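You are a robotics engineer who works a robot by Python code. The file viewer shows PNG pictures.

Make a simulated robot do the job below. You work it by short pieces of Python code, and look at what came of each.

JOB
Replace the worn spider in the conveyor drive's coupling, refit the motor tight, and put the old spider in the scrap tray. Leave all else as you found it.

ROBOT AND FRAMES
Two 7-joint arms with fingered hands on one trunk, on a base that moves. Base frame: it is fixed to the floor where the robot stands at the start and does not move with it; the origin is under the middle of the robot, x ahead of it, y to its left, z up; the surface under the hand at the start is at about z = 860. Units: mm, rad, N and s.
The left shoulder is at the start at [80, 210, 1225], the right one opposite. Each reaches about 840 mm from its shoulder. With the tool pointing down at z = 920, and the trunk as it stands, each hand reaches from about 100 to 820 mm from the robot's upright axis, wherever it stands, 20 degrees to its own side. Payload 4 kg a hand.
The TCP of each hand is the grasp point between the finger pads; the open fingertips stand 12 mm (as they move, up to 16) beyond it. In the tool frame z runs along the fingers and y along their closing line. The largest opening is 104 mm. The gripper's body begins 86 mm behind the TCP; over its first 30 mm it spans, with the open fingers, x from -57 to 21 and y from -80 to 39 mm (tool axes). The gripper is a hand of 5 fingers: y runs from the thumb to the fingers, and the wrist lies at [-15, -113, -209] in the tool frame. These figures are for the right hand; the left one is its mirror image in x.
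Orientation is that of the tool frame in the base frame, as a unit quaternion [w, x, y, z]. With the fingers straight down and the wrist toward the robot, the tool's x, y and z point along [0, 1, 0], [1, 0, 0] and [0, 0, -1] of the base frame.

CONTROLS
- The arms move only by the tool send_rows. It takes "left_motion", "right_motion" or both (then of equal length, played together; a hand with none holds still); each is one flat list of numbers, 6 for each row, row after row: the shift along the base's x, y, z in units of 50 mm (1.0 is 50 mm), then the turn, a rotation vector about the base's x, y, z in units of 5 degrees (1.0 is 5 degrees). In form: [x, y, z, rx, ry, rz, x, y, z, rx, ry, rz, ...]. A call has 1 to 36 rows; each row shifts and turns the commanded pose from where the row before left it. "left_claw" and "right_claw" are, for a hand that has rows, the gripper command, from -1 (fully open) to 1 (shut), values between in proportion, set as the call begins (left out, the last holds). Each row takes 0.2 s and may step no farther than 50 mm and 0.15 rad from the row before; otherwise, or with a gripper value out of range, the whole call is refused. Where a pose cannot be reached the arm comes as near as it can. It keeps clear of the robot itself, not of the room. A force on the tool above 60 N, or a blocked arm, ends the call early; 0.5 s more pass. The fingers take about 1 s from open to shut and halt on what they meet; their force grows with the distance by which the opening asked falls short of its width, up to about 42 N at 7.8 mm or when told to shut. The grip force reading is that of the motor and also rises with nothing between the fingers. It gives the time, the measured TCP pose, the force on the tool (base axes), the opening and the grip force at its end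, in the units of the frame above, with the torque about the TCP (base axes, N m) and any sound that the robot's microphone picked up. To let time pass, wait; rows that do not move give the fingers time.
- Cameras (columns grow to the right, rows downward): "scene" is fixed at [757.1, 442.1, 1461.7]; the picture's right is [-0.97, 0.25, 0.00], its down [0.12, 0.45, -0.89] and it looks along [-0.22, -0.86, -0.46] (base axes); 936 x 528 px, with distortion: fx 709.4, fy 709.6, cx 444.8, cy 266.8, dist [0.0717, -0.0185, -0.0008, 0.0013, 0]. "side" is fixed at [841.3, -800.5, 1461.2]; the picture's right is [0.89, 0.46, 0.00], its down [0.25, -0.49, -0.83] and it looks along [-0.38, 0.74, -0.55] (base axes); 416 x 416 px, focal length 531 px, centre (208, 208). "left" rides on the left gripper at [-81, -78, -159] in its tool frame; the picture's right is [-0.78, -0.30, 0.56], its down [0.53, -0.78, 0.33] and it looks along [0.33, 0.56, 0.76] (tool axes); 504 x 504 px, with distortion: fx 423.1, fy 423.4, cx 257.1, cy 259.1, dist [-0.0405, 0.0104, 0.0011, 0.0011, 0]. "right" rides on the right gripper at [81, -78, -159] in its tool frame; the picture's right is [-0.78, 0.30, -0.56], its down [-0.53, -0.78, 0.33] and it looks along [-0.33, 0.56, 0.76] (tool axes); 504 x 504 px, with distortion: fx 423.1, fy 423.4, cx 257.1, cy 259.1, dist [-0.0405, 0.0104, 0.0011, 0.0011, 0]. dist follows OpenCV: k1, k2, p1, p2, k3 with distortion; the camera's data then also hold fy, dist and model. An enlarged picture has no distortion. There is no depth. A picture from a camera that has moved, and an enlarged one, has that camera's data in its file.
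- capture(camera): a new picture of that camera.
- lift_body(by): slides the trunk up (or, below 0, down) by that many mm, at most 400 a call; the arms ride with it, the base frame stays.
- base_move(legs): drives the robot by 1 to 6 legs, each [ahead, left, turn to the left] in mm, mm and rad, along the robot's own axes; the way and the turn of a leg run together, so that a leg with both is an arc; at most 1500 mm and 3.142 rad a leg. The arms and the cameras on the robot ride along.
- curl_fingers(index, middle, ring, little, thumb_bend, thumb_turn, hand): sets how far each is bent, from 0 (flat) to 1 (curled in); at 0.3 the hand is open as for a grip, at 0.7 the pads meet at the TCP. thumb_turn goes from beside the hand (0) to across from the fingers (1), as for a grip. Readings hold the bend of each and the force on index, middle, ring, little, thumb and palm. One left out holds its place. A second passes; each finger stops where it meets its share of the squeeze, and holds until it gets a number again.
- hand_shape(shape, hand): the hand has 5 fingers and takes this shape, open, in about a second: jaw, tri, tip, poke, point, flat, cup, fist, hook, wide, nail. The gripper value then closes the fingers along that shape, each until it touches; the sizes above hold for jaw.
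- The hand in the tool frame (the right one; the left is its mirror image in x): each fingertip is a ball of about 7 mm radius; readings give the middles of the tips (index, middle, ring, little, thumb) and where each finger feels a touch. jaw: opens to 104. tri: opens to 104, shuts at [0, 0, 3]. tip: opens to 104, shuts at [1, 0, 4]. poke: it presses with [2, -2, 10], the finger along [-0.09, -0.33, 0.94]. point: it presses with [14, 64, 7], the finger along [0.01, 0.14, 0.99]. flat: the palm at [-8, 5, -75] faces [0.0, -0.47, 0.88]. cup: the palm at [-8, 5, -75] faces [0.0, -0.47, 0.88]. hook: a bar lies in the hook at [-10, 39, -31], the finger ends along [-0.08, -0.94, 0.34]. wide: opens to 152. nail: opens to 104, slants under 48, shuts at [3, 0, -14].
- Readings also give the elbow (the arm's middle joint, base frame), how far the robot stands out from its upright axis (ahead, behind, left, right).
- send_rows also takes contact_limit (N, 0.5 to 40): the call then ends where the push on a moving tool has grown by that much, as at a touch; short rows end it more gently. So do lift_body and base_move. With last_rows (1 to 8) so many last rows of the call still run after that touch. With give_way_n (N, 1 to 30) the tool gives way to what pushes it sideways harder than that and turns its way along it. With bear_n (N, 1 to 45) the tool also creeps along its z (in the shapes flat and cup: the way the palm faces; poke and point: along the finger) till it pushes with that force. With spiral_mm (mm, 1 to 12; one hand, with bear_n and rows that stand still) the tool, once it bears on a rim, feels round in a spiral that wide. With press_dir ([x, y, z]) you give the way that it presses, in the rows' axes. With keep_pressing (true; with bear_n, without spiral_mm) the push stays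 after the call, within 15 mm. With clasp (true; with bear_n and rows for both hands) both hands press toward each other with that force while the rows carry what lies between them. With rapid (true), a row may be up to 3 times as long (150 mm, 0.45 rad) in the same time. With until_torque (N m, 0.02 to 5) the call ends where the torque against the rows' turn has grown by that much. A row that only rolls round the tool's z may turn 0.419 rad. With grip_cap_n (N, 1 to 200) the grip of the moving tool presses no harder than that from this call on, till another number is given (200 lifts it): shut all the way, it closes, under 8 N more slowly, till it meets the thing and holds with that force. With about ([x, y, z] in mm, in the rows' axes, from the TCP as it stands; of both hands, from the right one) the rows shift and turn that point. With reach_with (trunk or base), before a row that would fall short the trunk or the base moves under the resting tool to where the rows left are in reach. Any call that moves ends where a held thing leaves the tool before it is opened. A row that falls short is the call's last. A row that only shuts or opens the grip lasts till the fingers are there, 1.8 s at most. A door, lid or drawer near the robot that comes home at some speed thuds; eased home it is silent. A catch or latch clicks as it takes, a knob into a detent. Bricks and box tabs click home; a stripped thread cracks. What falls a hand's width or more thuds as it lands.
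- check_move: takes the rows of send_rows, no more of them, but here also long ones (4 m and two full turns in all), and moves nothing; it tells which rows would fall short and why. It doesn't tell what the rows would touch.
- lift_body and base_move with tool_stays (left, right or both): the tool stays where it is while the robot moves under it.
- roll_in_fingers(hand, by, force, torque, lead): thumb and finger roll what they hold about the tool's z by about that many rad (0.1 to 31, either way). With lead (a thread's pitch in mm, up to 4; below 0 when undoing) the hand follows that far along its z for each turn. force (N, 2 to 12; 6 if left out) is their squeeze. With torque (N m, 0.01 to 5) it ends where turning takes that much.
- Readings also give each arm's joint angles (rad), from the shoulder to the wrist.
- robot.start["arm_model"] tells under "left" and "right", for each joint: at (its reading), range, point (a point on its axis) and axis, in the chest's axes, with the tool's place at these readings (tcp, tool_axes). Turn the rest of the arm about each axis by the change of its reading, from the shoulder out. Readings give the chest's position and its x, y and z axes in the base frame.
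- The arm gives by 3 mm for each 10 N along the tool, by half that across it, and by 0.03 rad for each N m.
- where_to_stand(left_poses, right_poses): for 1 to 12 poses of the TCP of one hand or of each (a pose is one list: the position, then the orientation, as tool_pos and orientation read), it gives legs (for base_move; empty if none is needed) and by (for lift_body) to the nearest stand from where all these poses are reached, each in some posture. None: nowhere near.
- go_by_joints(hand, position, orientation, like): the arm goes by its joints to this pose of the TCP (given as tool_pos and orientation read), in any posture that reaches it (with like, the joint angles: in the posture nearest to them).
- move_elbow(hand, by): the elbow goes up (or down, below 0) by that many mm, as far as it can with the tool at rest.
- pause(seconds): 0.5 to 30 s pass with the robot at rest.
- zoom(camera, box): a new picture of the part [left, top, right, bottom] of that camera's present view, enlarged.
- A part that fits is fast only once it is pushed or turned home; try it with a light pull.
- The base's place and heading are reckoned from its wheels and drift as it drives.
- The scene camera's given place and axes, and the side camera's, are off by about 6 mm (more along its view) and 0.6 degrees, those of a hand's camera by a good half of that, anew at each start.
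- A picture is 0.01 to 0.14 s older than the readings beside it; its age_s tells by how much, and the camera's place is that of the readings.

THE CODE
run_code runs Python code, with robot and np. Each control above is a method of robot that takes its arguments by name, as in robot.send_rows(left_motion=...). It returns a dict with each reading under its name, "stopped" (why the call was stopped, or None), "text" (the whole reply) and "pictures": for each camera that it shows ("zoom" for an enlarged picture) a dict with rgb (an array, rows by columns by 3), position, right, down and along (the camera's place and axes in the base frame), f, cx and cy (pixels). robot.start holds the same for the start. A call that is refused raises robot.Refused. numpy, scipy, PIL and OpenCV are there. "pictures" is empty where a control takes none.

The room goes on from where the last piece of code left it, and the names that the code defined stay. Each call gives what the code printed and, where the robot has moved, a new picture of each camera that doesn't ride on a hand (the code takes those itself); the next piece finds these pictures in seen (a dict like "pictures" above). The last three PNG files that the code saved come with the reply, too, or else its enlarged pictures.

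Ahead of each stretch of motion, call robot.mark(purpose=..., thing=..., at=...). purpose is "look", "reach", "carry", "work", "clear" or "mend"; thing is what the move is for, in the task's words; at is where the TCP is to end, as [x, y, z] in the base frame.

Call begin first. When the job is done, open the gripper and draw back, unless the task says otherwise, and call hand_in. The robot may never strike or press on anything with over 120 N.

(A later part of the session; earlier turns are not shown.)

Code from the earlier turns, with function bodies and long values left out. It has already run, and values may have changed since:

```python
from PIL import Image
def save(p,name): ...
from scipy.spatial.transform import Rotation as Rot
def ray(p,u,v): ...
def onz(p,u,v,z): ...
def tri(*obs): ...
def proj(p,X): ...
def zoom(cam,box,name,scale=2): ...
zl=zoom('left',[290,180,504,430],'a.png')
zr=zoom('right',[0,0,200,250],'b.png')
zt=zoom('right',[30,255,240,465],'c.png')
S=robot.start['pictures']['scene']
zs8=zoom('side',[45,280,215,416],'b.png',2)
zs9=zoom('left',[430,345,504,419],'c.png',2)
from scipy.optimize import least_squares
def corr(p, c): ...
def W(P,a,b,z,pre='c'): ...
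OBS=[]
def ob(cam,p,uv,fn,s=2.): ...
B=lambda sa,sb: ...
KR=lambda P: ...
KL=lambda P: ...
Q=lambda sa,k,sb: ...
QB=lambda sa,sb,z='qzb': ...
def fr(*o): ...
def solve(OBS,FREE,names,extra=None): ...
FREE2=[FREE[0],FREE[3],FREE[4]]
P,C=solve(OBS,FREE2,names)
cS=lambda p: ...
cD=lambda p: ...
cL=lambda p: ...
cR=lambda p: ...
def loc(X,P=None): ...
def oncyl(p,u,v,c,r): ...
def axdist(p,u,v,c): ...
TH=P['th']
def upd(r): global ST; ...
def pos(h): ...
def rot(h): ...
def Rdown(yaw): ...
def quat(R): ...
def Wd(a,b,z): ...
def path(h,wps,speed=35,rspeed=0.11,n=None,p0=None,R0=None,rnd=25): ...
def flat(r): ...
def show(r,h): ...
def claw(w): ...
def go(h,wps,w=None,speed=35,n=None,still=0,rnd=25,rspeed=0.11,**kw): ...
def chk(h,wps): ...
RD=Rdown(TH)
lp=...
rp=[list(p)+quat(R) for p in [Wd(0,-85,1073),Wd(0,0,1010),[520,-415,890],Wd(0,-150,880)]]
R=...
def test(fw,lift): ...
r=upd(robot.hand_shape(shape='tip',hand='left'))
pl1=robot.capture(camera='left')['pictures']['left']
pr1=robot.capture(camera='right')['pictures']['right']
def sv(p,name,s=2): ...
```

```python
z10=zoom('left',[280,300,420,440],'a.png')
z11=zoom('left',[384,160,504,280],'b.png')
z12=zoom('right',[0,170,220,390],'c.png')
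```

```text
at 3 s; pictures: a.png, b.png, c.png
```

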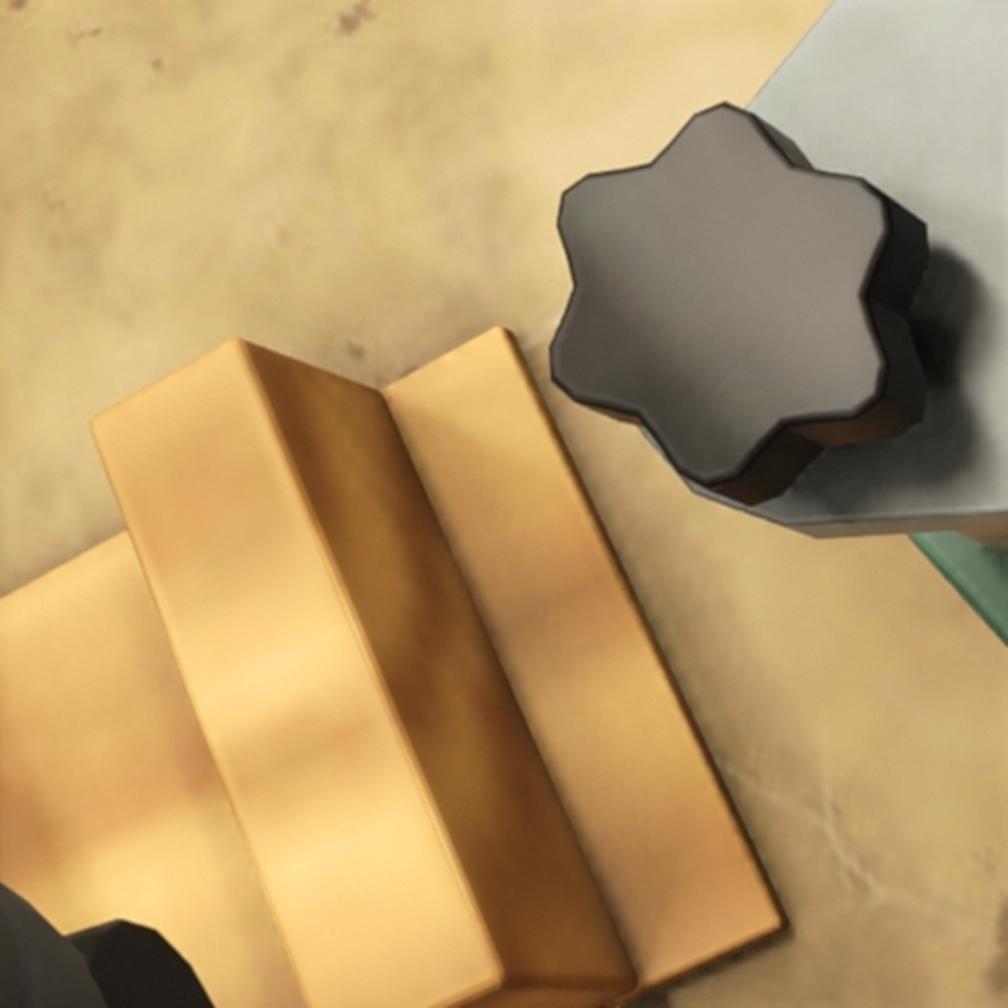

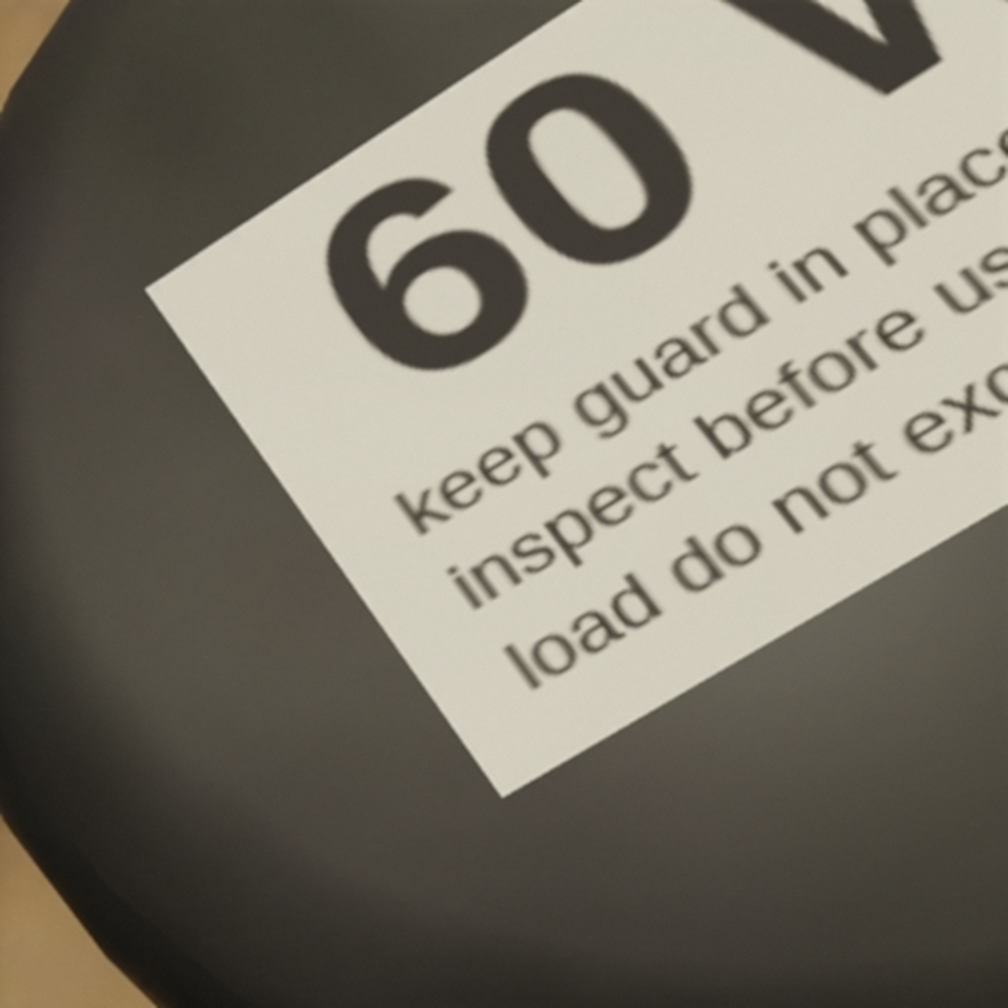

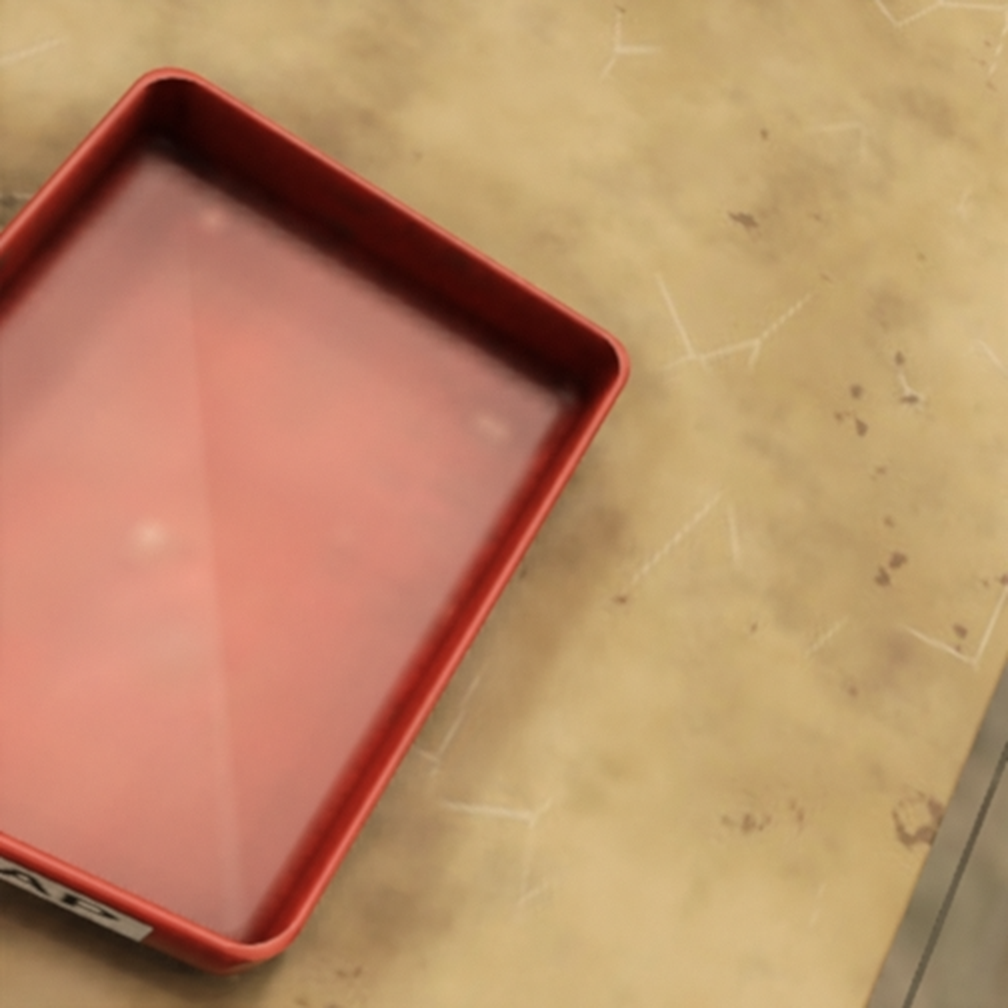

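```python
OLD=[id(zl),id(zr),id(zt),id(zs9)]
def odo(p,P):
    if id(p) not in OLD: return p
    q=dict(p); R=Rot.from_euler('z',P['oth'])
    q['position']=R.apply(np.array(p['position']))+[P['ox'],P['oy'],0]
    for k in('right','down','along'): q[k]=R.apply(np.array(p[k]))
    return q
def solve(OBS,FREE,names,extra=None,verbose=True):
    keys=list(names); cams=['S','D','L','R']
    x0=np.r_[[names[k] for k in keys],np.zeros(24),np.array([onz(o[0][1],*o[0][2],860)[:2] for o in FREE]).ravel()]
    def un(x):
        P=dict(zip(keys,x)); C={c:x[len(keys)+6*i:len(keys)+6*i+6] for i,c in enumerate(cams)}
        return P,C,x[len(keys)+24:].reshape(-1,2)
    def res(x):
        P,C,F=un(x); r=[]; cache={}
        def cam_(cam,p):
            if id(p) not in cache: cache[id(p)]=corr(odo(p,P),C[cam])
            return cache[id(p)]
        for cam,p,uv,fn,s in OBS: r+=list((proj(cam_(cam,p),fn(P))[0]-uv)/s)
        for o,xy in zip(FREE,F):
            for cam,p,uv,s in o: r+=list((proj(cam_(cam,p),[*xy,P['zt']])[0]-np.array(uv))/s)
        for c in cams:
            k=1 if c in 'SD' else .5
            r+=list(C[c][:3]/(np.array([4,4,6])*k))+list(C[c][3:]/(0.007*k))
        r+=[(P['zt']-860)/2,P['ox']/2,P['oy']/2,P['oth']/0.005]
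        r+=[(P[k]-names[k])/1000 for k in keys]
        if extra: r+=extra(P)
        return np.array(r)
    s=least_squares(res,x0,loss='soft_l1',x_scale='jac')
    cov=np.linalg.pinv(s.jac.T@s.jac)
    P,C,F=un(s.x)
    print({k:(round(P[k],4 if 'th' in k else 1),round(np.sqrt(cov[i,i]),3 if 'th' in k else 1)) for i,k in enumerate(keys)})
    for c in C: print(c,C[c][:3],np.round(np.degrees(C[c][3:]),2).tolist())
    print('big res',[(i//2,round(v,1)) for i,v in enumerate(s.fun) if abs(v)>1.2],'nobs',len(OBS))
    return P,C
names=dict(P); 
for k in ('sx','sy','hr','zh'): names.pop(k)
names.update(ox=0,oy=0,oth=0)
LB=lambda sa,sb:(lambda P:W(P,sa*P['la'],sb*P['lb'],P['ztop']))
ob('L',z11,(145,290),LB(1,1),3);ob('L',z11,(502,798),LB(-1,1),3)
ob('L',z10,(720,291),KL,3)
ob('L',z10,(239,338),Q(1,'qb2',-1),4);ob('L',z10,(90,422),Q(1,'qb1',-1),4);ob('L',z10,(503,984),Q(-1,'qb2',-1),4)
ob('L',z10,(501,325),QB(1,-1),4);ob('L',z10,(783,925),QB(-1,-1),4)
ob('L',pl1,(493.8,416),B(-1,1),1)
FREE2+= [(('R',zt,(903,618),3),('R',z12,(621,600),3)),(('R',zt,(790,834),3),('R',z12,(532,817),3)),(('R',zt,(1000,375),4),('R',z12,(694,358),4))]
P,C=solve(OBS,FREE2,names)
print(KL(P),KR(P),onz(cL(z10),720,291,P['zk']))
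for uv in [(652,163),(809,169),(866,292),(779,425),(640,414),(573,285)]:
    d=onz(cL(z10),*uv,P['zk'])-KL(P); print('valley',np.linalg.norm(d).round(1),np.degrees(np.arctan2(d[1],d[0])-P['th']).round())
```

```text
{'cx': (640.4, 1.8), 'cy': (-188.0, 1.6), 'th': (-0.2498, 0.004), 'zt': (860.6, 1.8), 'la': (17.1, 0.1), 'lb': (25.1, 0.2), 'ztop': (1180.9, 1.4), 'ba': (50.1, 0.3), 'bb': (66.1, 0.5), 'zb': (876.1, 1.9), 'kb': (85.0, 0.5), 'zk': (1075.8, 1.4), 'qx': (734.1, 2.2), 'qy': (57.9, 2.4), 'qth': (-0.252, 0.004), 'qa': (49.6, 0.3), 'qb1': (42.6, 0.3), 'qb2': (71.5, 0.4), 'qz': (918.6, 1.8), 'qB': (94.5, 0.5), 'qzb': (864.4, 2.0), 'qA': (49.8, 0.3), 'ox': (0.6, 0.7), 'oy': (1.5, 1.3), 'oth': (-0.0043, 0.002)}
S [-3.9 -0.2  2.8] [-0.6, 0.01, -0.14]
D [-0.8 -0.9 -4.8] [0.06, -0.07, -0.25]
L [-0.4  1.  -0. ] [-0.11, -0.24, -0.06]
R [-0.2  0.2  2.4] [-0.02, 0.07, 0.1]
big res [(25, -1.4), (61, -1.5)] nobs 48
[661.3929758428166, -105.61632731544269, 1075.7948011903216] [619.355489193359, -270.3846500885302, 1075.7948011903216] [ 661.1 -105.5 1075.8]
valley 13.1 1.0
valley 13.3 -65.0
valley 13.0 -120.0
valley 13.2 176.0
valley 13.4 120.0
valley 13.7 61.0
at 3 s; pictures: none, as the robot has not moved
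```

```python
TH=P['th']; RD=Rdown(TH)
kl=np.array([661.2,-105.6,1073.5])
robot.mark(purpose='reach',thing='left motor knob',at=list(map(float,kl)))
r=go('left',[(kl+[0,0,40],RD),(kl,RD)],w=54,speed=25)
z13=zoom('left',[150,230,370,450],'a.png')
z14=zoom('scene',[340,280,470,410],'b.png',1)
print(proj(cL(z13),[[661.2,-105.6,1075.8]]))
```

```text
left pos [ 661.8 -105.5 1072. ] loc [   0.4   85.2 1072. ] yaw -14.5 tilt [-0.14, 0.18] F [0.6, -1.1, -0.1] T [0.0, 0.02, 0.02] w 51.8 g 0.1
   ff [0.0, 0.0, 0.1, 0.1, 0.0, 0.1] tips [[-0.3, 34.1, 4.2], [8.9, -4.0, -46.8], [25.3, -6.5, -54.9], [35.9, -8.0, -62.1], [0.1, -34.0, 3.1]] q [-0.581, 1.031, 0.377, 1.429, -0.49, -1.726, 0.021]
    clock: 4.7 | left joints allow a turn about the tool's z of: [2.094, -1.571] | stopped: None
[[499.9 470.8]]
at 5 s; pictures: scene, side, a.png, b.png
```

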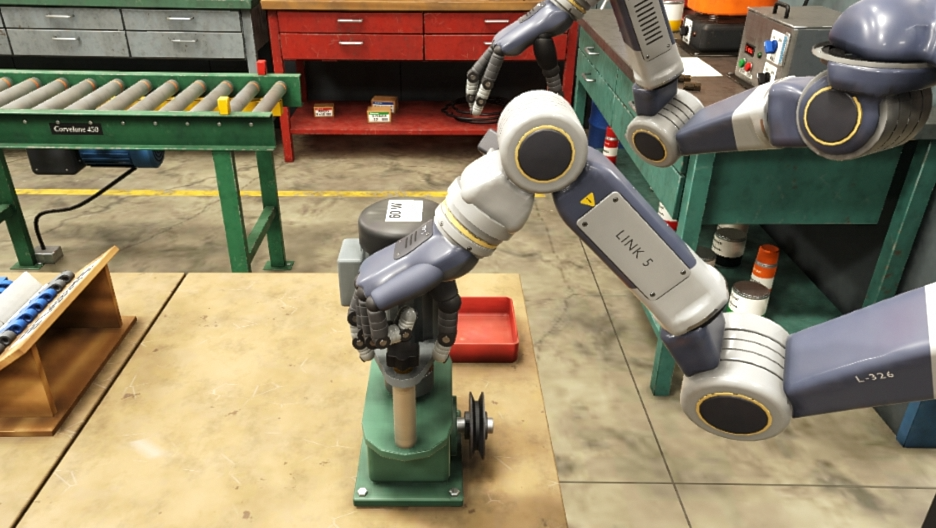

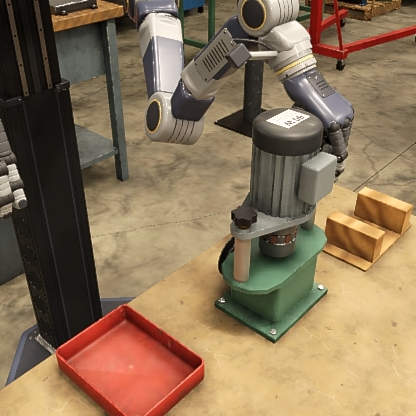

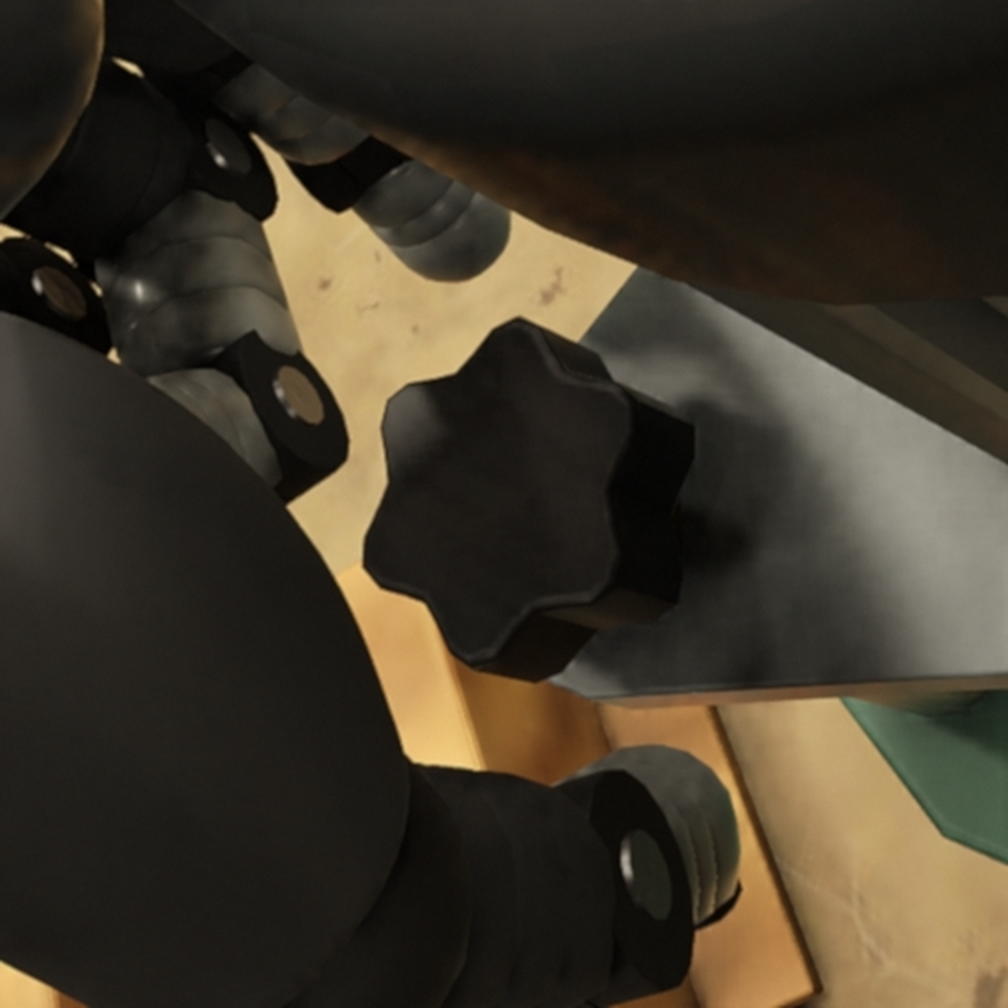

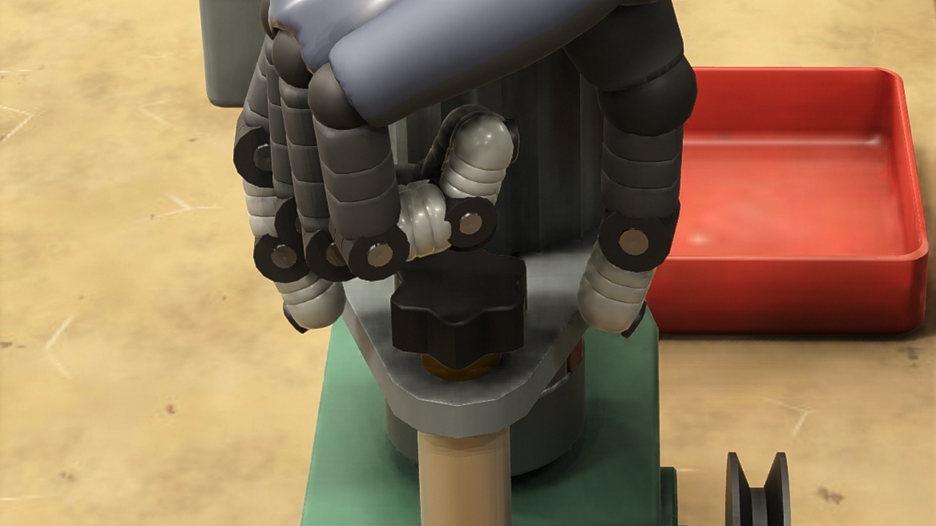

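```python
robot.mark(purpose='work',thing='left motor knob',at=list(map(float,kl)))
r=upd(robot.roll_in_fingers(hand='left',by=-6.28,lead=-1.5,force=8)); show(r,'left')
z15=zoom('left',[150,230,370,450],'a.png')
z16=zoom('scene',[340,280,470,410],'b.png',1)
```

```text
left pos [ 664.5  -73.7 1075.2] loc [  -4.9  116.7 1075.2] yaw 42.8 tilt [1.04, -2.2] F [-1.1, 0.0, 0.9] T [-0.02, 0.02, 0.04] w 0.3 g 7.9
   ff [0.0, 0.1, 0.0, 0.1, 0.1, 0.2] tips [[-2.2, 3.5, 4.0], [8.0, -1.2, -59.3], [24.9, -4.0, -65.2], [36.5, -5.9, -69.7], [1.7, -7.1, 3.1]] q [-0.731, 1.185, 0.534, 1.173, -1.185, -1.812, 0.881]
    clock: 50.6 | left_mean force: [-0.08, 0.02, 0.09] | right_mean force: [0.21, -0.15, -0.08] | fingers rolled: -1.047 | strokes: 1 | stopped: the grip shut on nothing | stopped: the grip shut on nothing
at 51 s; pictures: scene, side, a.png, b.png
```

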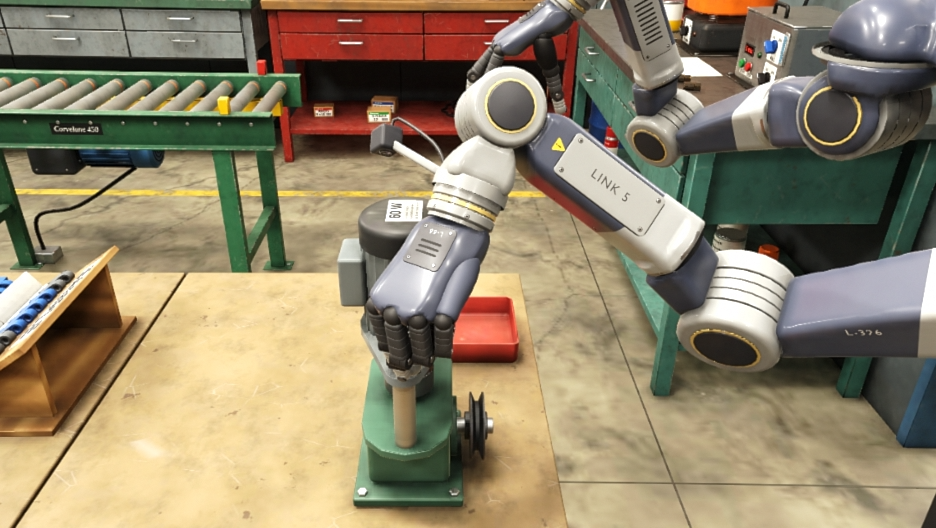

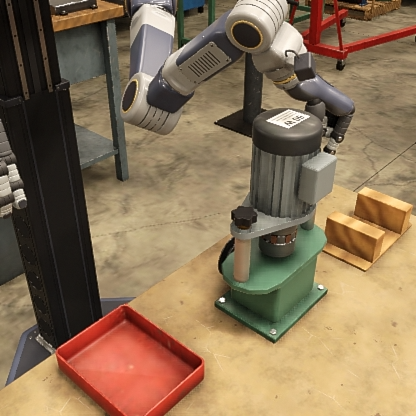

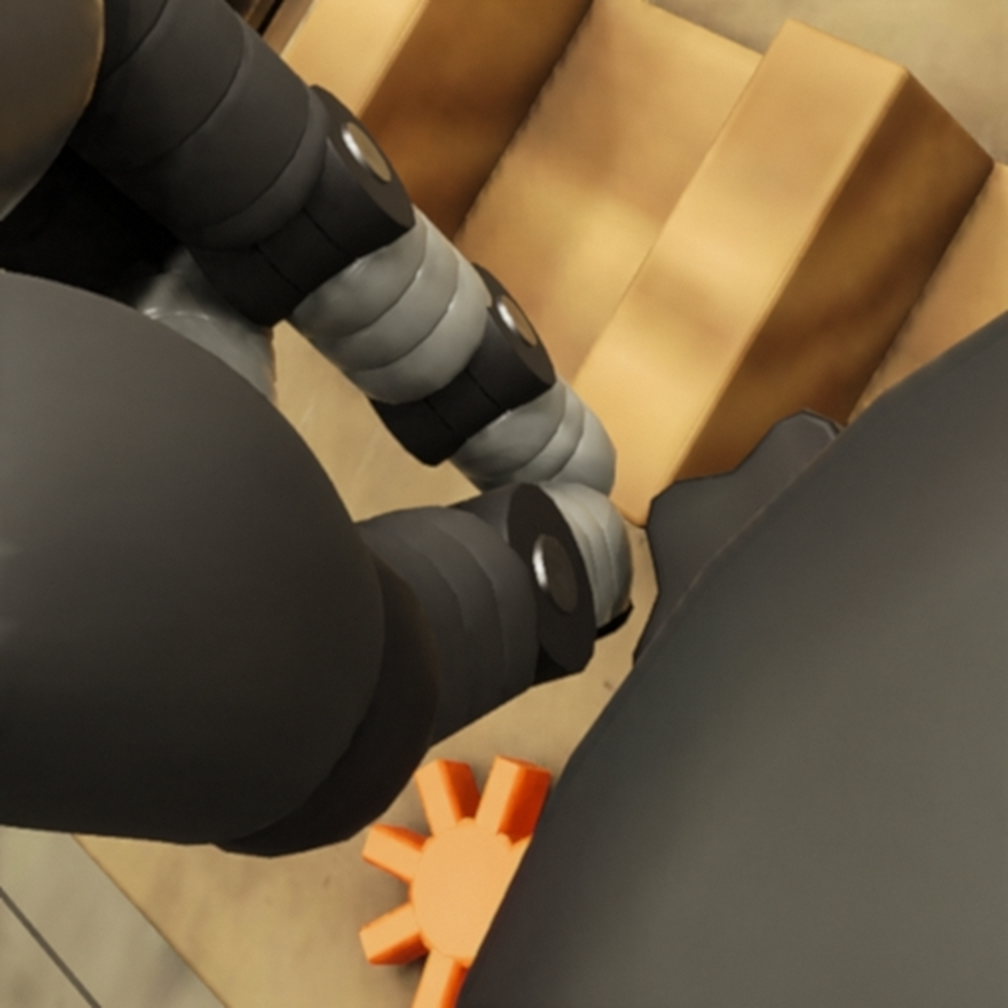

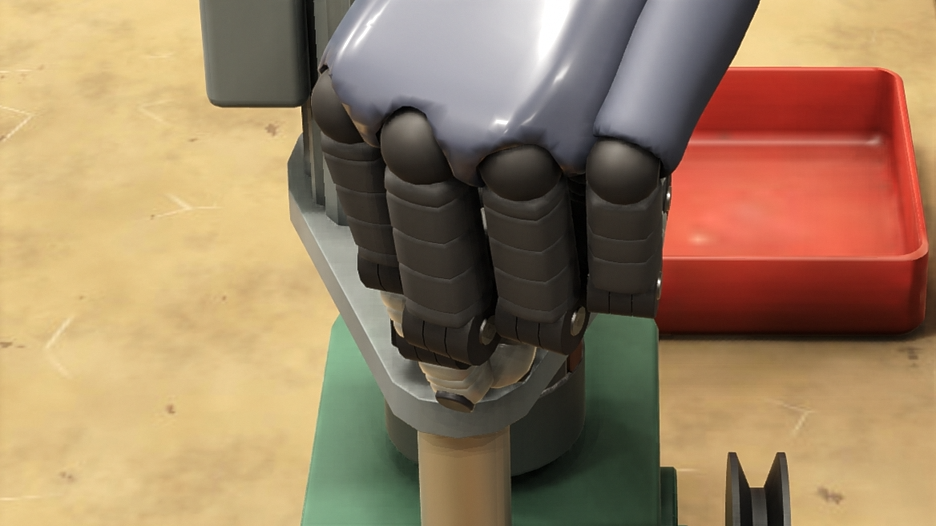

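```python
print(r['text'])
z17=zoom('left',[230,290,370,430],'a.png')
z18=zoom('side',[250,70,380,200],'b.png')
p=robot.capture(camera='left')['pictures']['left']; sv(p,'c.png')
for uv in [(810,412),(735,470),(662,495),(657,595)]:
    d=onz(cL(z15),*uv,P['zk'])-KL(P); print(np.linalg.norm(d).round(1),np.degrees(np.arctan2(d[1],d[0])-P['th']).round())
```

```text
clock: 50.6
left_tool_pos: [664.5, -73.7, 1075.2]
left_orientation: [0.016, 0.4, 0.916, -0.014]
left_ft_force: [-1.1, 0.0, 0.9]
left_mean force: [-0.08, 0.02, 0.09]
left_wrist_torque: [-0.02, 0.02, 0.04]
left_width: 0.3
left_grasp_force: 7.9
left_shape: tip
left_bend: [0.7, 1.0, 1.0, 1.0, 0.7, 1.0]
left_finger forces: [0.0, 0.1, 0.0, 0.1, 0.1, 0.2]
left_fingertips: [[-2.2, 3.5, 4.0], [8.0, -1.2, -59.3], [24.9, -4.0, -65.2], [36.5, -5.9, -69.7], [1.7, -7.1, 3.1]]
left_joint angles: [-0.731, 1.185, 0.534, 1.173, -1.185, -1.812, 0.881]
left_elbow: [344.3, -58.1, 1096.6]
right_tool_pos: [418.5, -489.7, 1181.1]
right_orientation: [-0.001, 0.791, 0.612, 0.0]
right_ft_force: [0.4, -0.4, 0.0]
right_mean force: [0.21, -0.15, -0.08]
right_wrist_torque: [-0.01, 0.0, 0.0]
right_width: 103.4
right_grasp_force: 0.1
right_shape: jaw
right_bend: [0.3, 0.3, 0.3, 0.3, 0.3, 0.97]
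right_finger forces: [0.0, 0.1, 0.1, 0.0, 0.0, 0.0]
right_fingertips: [[6.1, 57.7, 2.8], [-11.1, 59.5, 3.8], [-28.0, 59.4, 0.4], [-43.4, 56.2, -19.4], [-0.1, -59.2, 2.2]]
right_joint angles: [1.038, 1.297, -0.501, 1.73, 1.052, -2.016, 0.192]
right_elbow: [165.6, -507.8, 1127.5]
trunk travel left (down, up): [-601.0, 239.0]
robot x, y, heading: [70.5, -8.2, -0.257]
stands out: [628.0, 270.0, 299.0, 530.0]
chest position: [74.1, -11.4, 1224.6]
chest axes: [[0.9681, -0.2507, -0.0027], [0.2507, 0.9681, 0.0016], [0.0022, -0.0022, 1.0]]
fingers rolled: -1.047
strokes: 1
stopped: the grip shut on nothing
16.9 23.0
12.6 54.0
15.6 84.0
12.4 121.0
at 51 s; pictures: a.png, b.png, c.png
```

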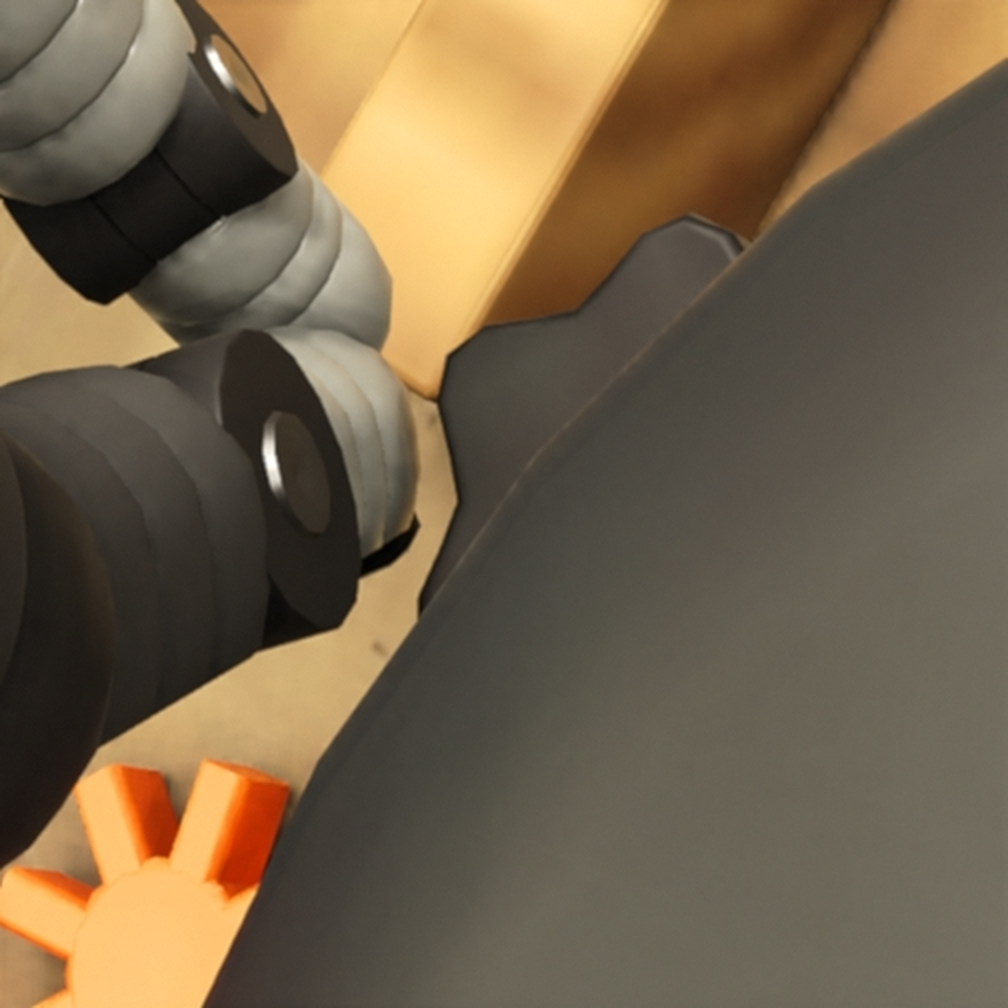

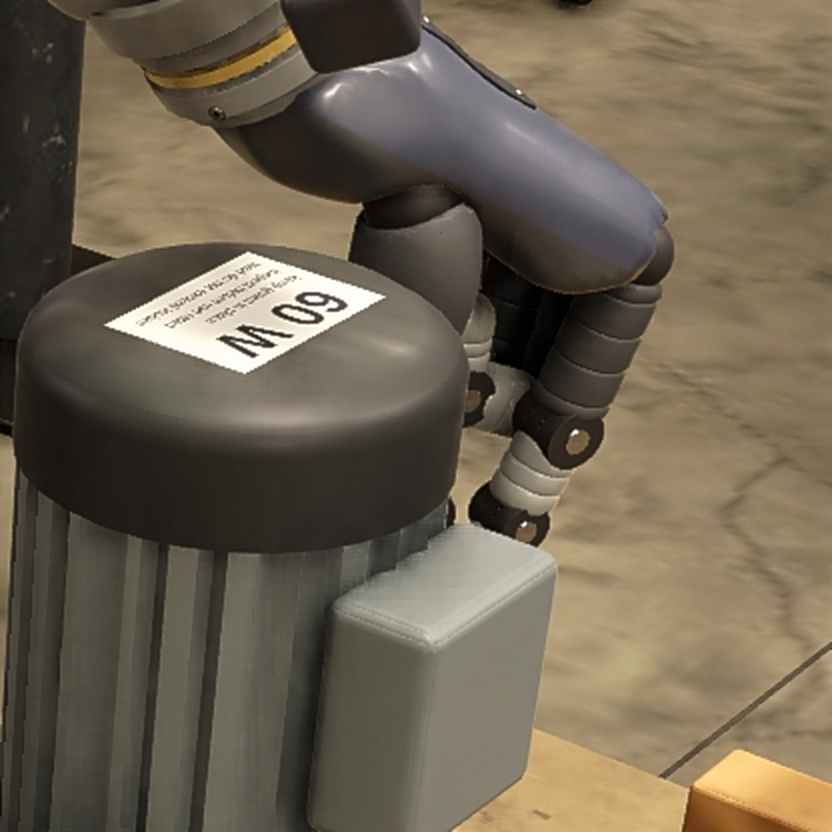

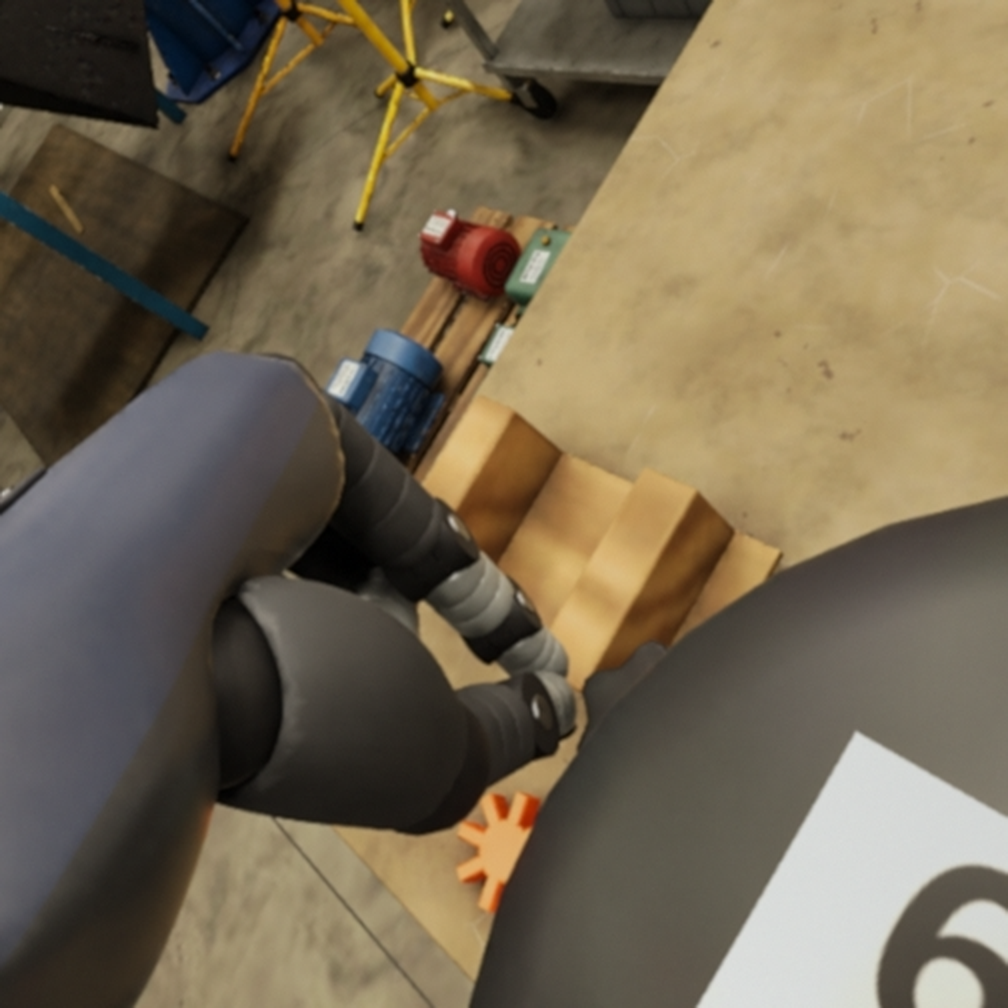

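```python
def RK(h,psi,tilt=8):
    return Rdown(TH+np.radians(psi))*Rot.from_euler('y',np.radians(-tilt if h=='left' else tilt))
def tcp_for(g,R,off=(0,0,3.6)): return np.array(g,float)-R.apply(off)
KLc=np.array([661.2,-105.3,1069.8])
R=RK('left',-5)
robot.mark(purpose='mend',thing='left motor knob',at=list(map(float,tcp_for(KLc,R))))
r=go('left',[(Wd(-2,118,1076),RK('left',18,5))],w=8,rspeed=0.12)
r=go('left',[(Wd(-1,113,1074.5),R),(tcp_for(KLc,R),R)],w=50,speed=15,rnd=8,grip_cap_n=15)
z19=zoom('left',[150,230,370,450],'a.png')
z20=zoom('scene',[340,280,470,410],'b.png',1)
```

```text
left pos [ 668.1  -73.3 1075.8] loc [  -1.5  118.  1075.8] yaw 3.7 tilt [0.49, -5.17] F [0.8, -1.2, -0.1] T [0.01, 0.0, -0.01] w 10.2 g 0.2
   ff [0.0, 0.0, 0.0, 0.0, 0.0, 0.0] tips [[-0.8, 10.5, 4.0], [8.1, -4.0, -47.1], [24.8, -7.2, -55.6], [36.0, -8.4, -61.5], [0.4, -11.8, 3.0]] q [-0.7, 1.072, 0.59, 1.487, -0.757, -1.67, 0.175]
    clock: 52.6 | left joints allow a turn about the tool's z of: [1.571, -1.571] | stopped: None
left pos [ 662.  -104.4 1072.9] loc [   0.3   86.4 1072.9] yaw -19.2 tilt [-2.82, -7.48] F [-1.0, -0.1, 0.3] T [-0.03, 0.0, 0.0] w 49.4 g 0.0
   ff [0.0, 0.1, 0.0, 0.0, 0.0, 0.1] tips [[0.0, 31.9, 3.7], [8.1, -4.0, -47.1], [24.8, -7.2, -55.6], [36.0, -8.4, -61.5], [-0.2, -32.8, 2.6]] q [-0.67, 1.091, 0.658, 1.471, -0.482, -1.686, -0.164]
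    clock: 54.6 | left joints allow a turn about the tool's z of: [2.094, -1.745] | stopped: None
at 55 s; pictures: scene, side, a.png, b.png
```

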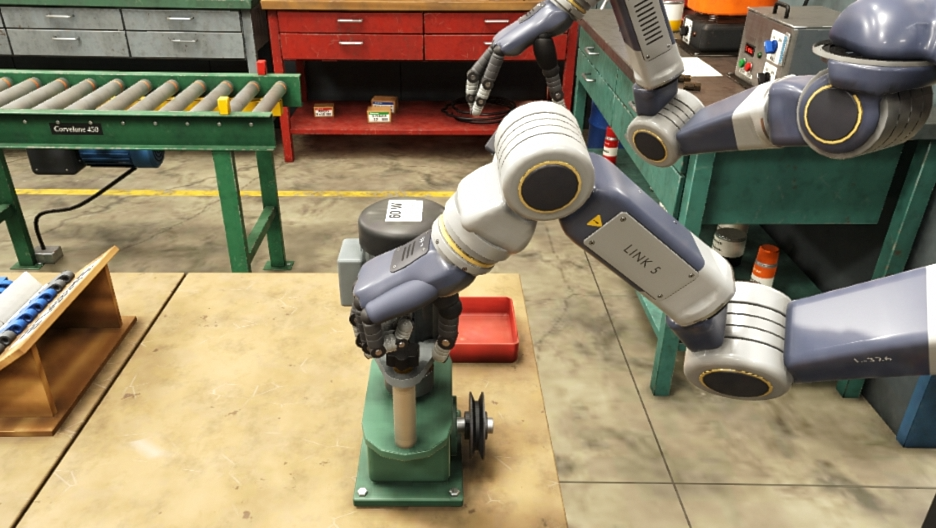

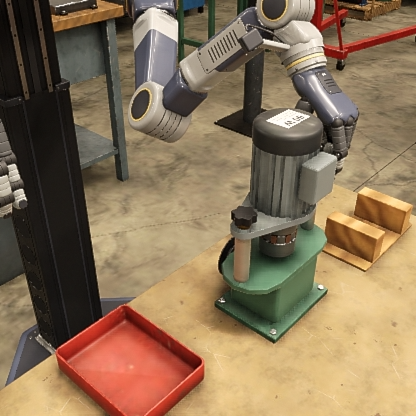

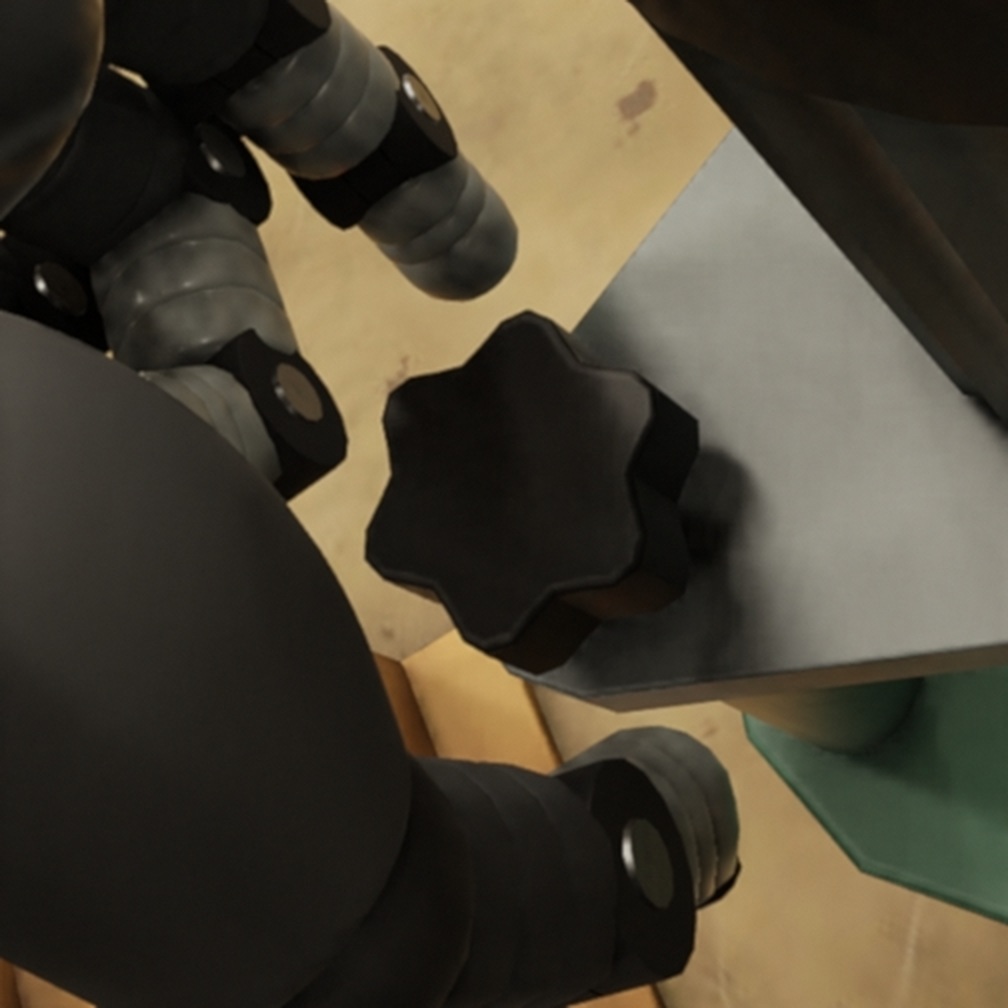

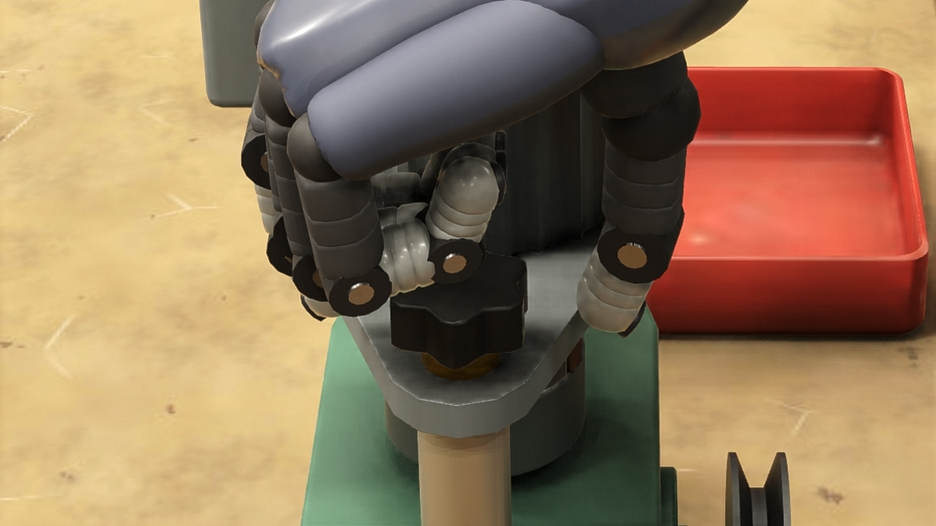

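```python
def still(h,n=2,w=None,quiet=False,**kw):
    a={h+'_motion':[0.]*6*n}
    if w is not None: a[h+'_claw']=claw(w)
    r=upd(robot.send_rows(**a,**kw))
    if not quiet: show(r,h)
    return r
def turn_rows(deg,dz=0,n=None,dxy=(0,0)):
    n=n or int(np.ceil(abs(deg)/7.6))+1
    v=np.array([min(1,(i+1)/1.7,(n-i)/1.7) for i in range(n)]); v/=v.sum()
    return np.array([[dxy[0]*k/50,dxy[1]*k/50,dz*k/50,0,0,deg*k/5] for k in v])
def about_tips(h): return [float(v) for v in rot(h).apply([0,0,3.6])]
robot.mark(purpose='work',thing='left motor knob',at=list(map(float,pos('left'))))
r=still('left',1,w=0,grip_cap_n=18)
r=upd(robot.send_rows(left_motion=flat(np.r_[turn_rows(35),np.zeros((2,6))]),about=about_tips('left'),until_torque=0.8)); show(r,'left')
z19=zoom('left',[150,230,370,450],'a.png')
z20=zoom('scene',[340,280,470,410],'b.png',1)
```

```text
left pos [ 661.5 -104.6 1072.8] loc [  -0.1   86.  1072.8] yaw -19.0 tilt [-2.65, -7.51] F [2.0, -1.9, -0.1] T [-0.03, 0.0, -0.03] w 28.5 g 18.2
   ff [16.5, 0.0, 0.1, 0.0, 14.7, 0.0] tips [[-1.6, 22.1, 3.9], [8.0, -2.9, -53.7], [25.2, -7.5, -61.5], [35.7, -7.7, -66.1], [-0.3, -20.3, 3.2]] q [-0.672, 1.089, 0.658, 1.475, -0.482, -1.686, -0.162]
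    clock: 56.5 | left_mean force: [0.15, -0.22, 0.04] | left_touch: [[0.1, 19.5, 3.7], -, -, -, [0.7, -15.3, 1.8]] | right_mean force: [-0.15, -0.11, -0.01] | left joints allow a turn about the tool's z of: [2.094, -1.745] | stopped: None
left pos [ 660.1 -105.2 1073.9] loc [  -1.4   85.1 1073.9] yaw 16.1 tilt [2.48, -7.73] F [1.9, -2.3, 0.5] T [0.01, -0.02, -0.01] w 28.8 g 18.2
   ff [16.6, 0.0, 0.1, 0.1, 15.2, 0.0] tips [[-1.7, 22.9, 4.0], [7.5, -2.2, -59.2], [26.5, -4.2, -65.8], [36.5, -5.2, -69.9], [-1.1, -19.2, 3.4]] q [-0.792, 1.087, 0.592, 1.415, -0.906, -1.642, 0.476]
    clock: 58.3 | left_mean force: [1.77, -2.77, 0.55] | left_touch: [[-1.1, 18.9, 3.7], -, -, -, [-0.7, -15.0, 1.8]] | right_mean force: [0.01, 0.0, -0.47] | left joints allow a turn about the tool's z of: [2.967, -1.396] | stopped: None
at 58 s; pictures: scene, side, a.png, b.png
```

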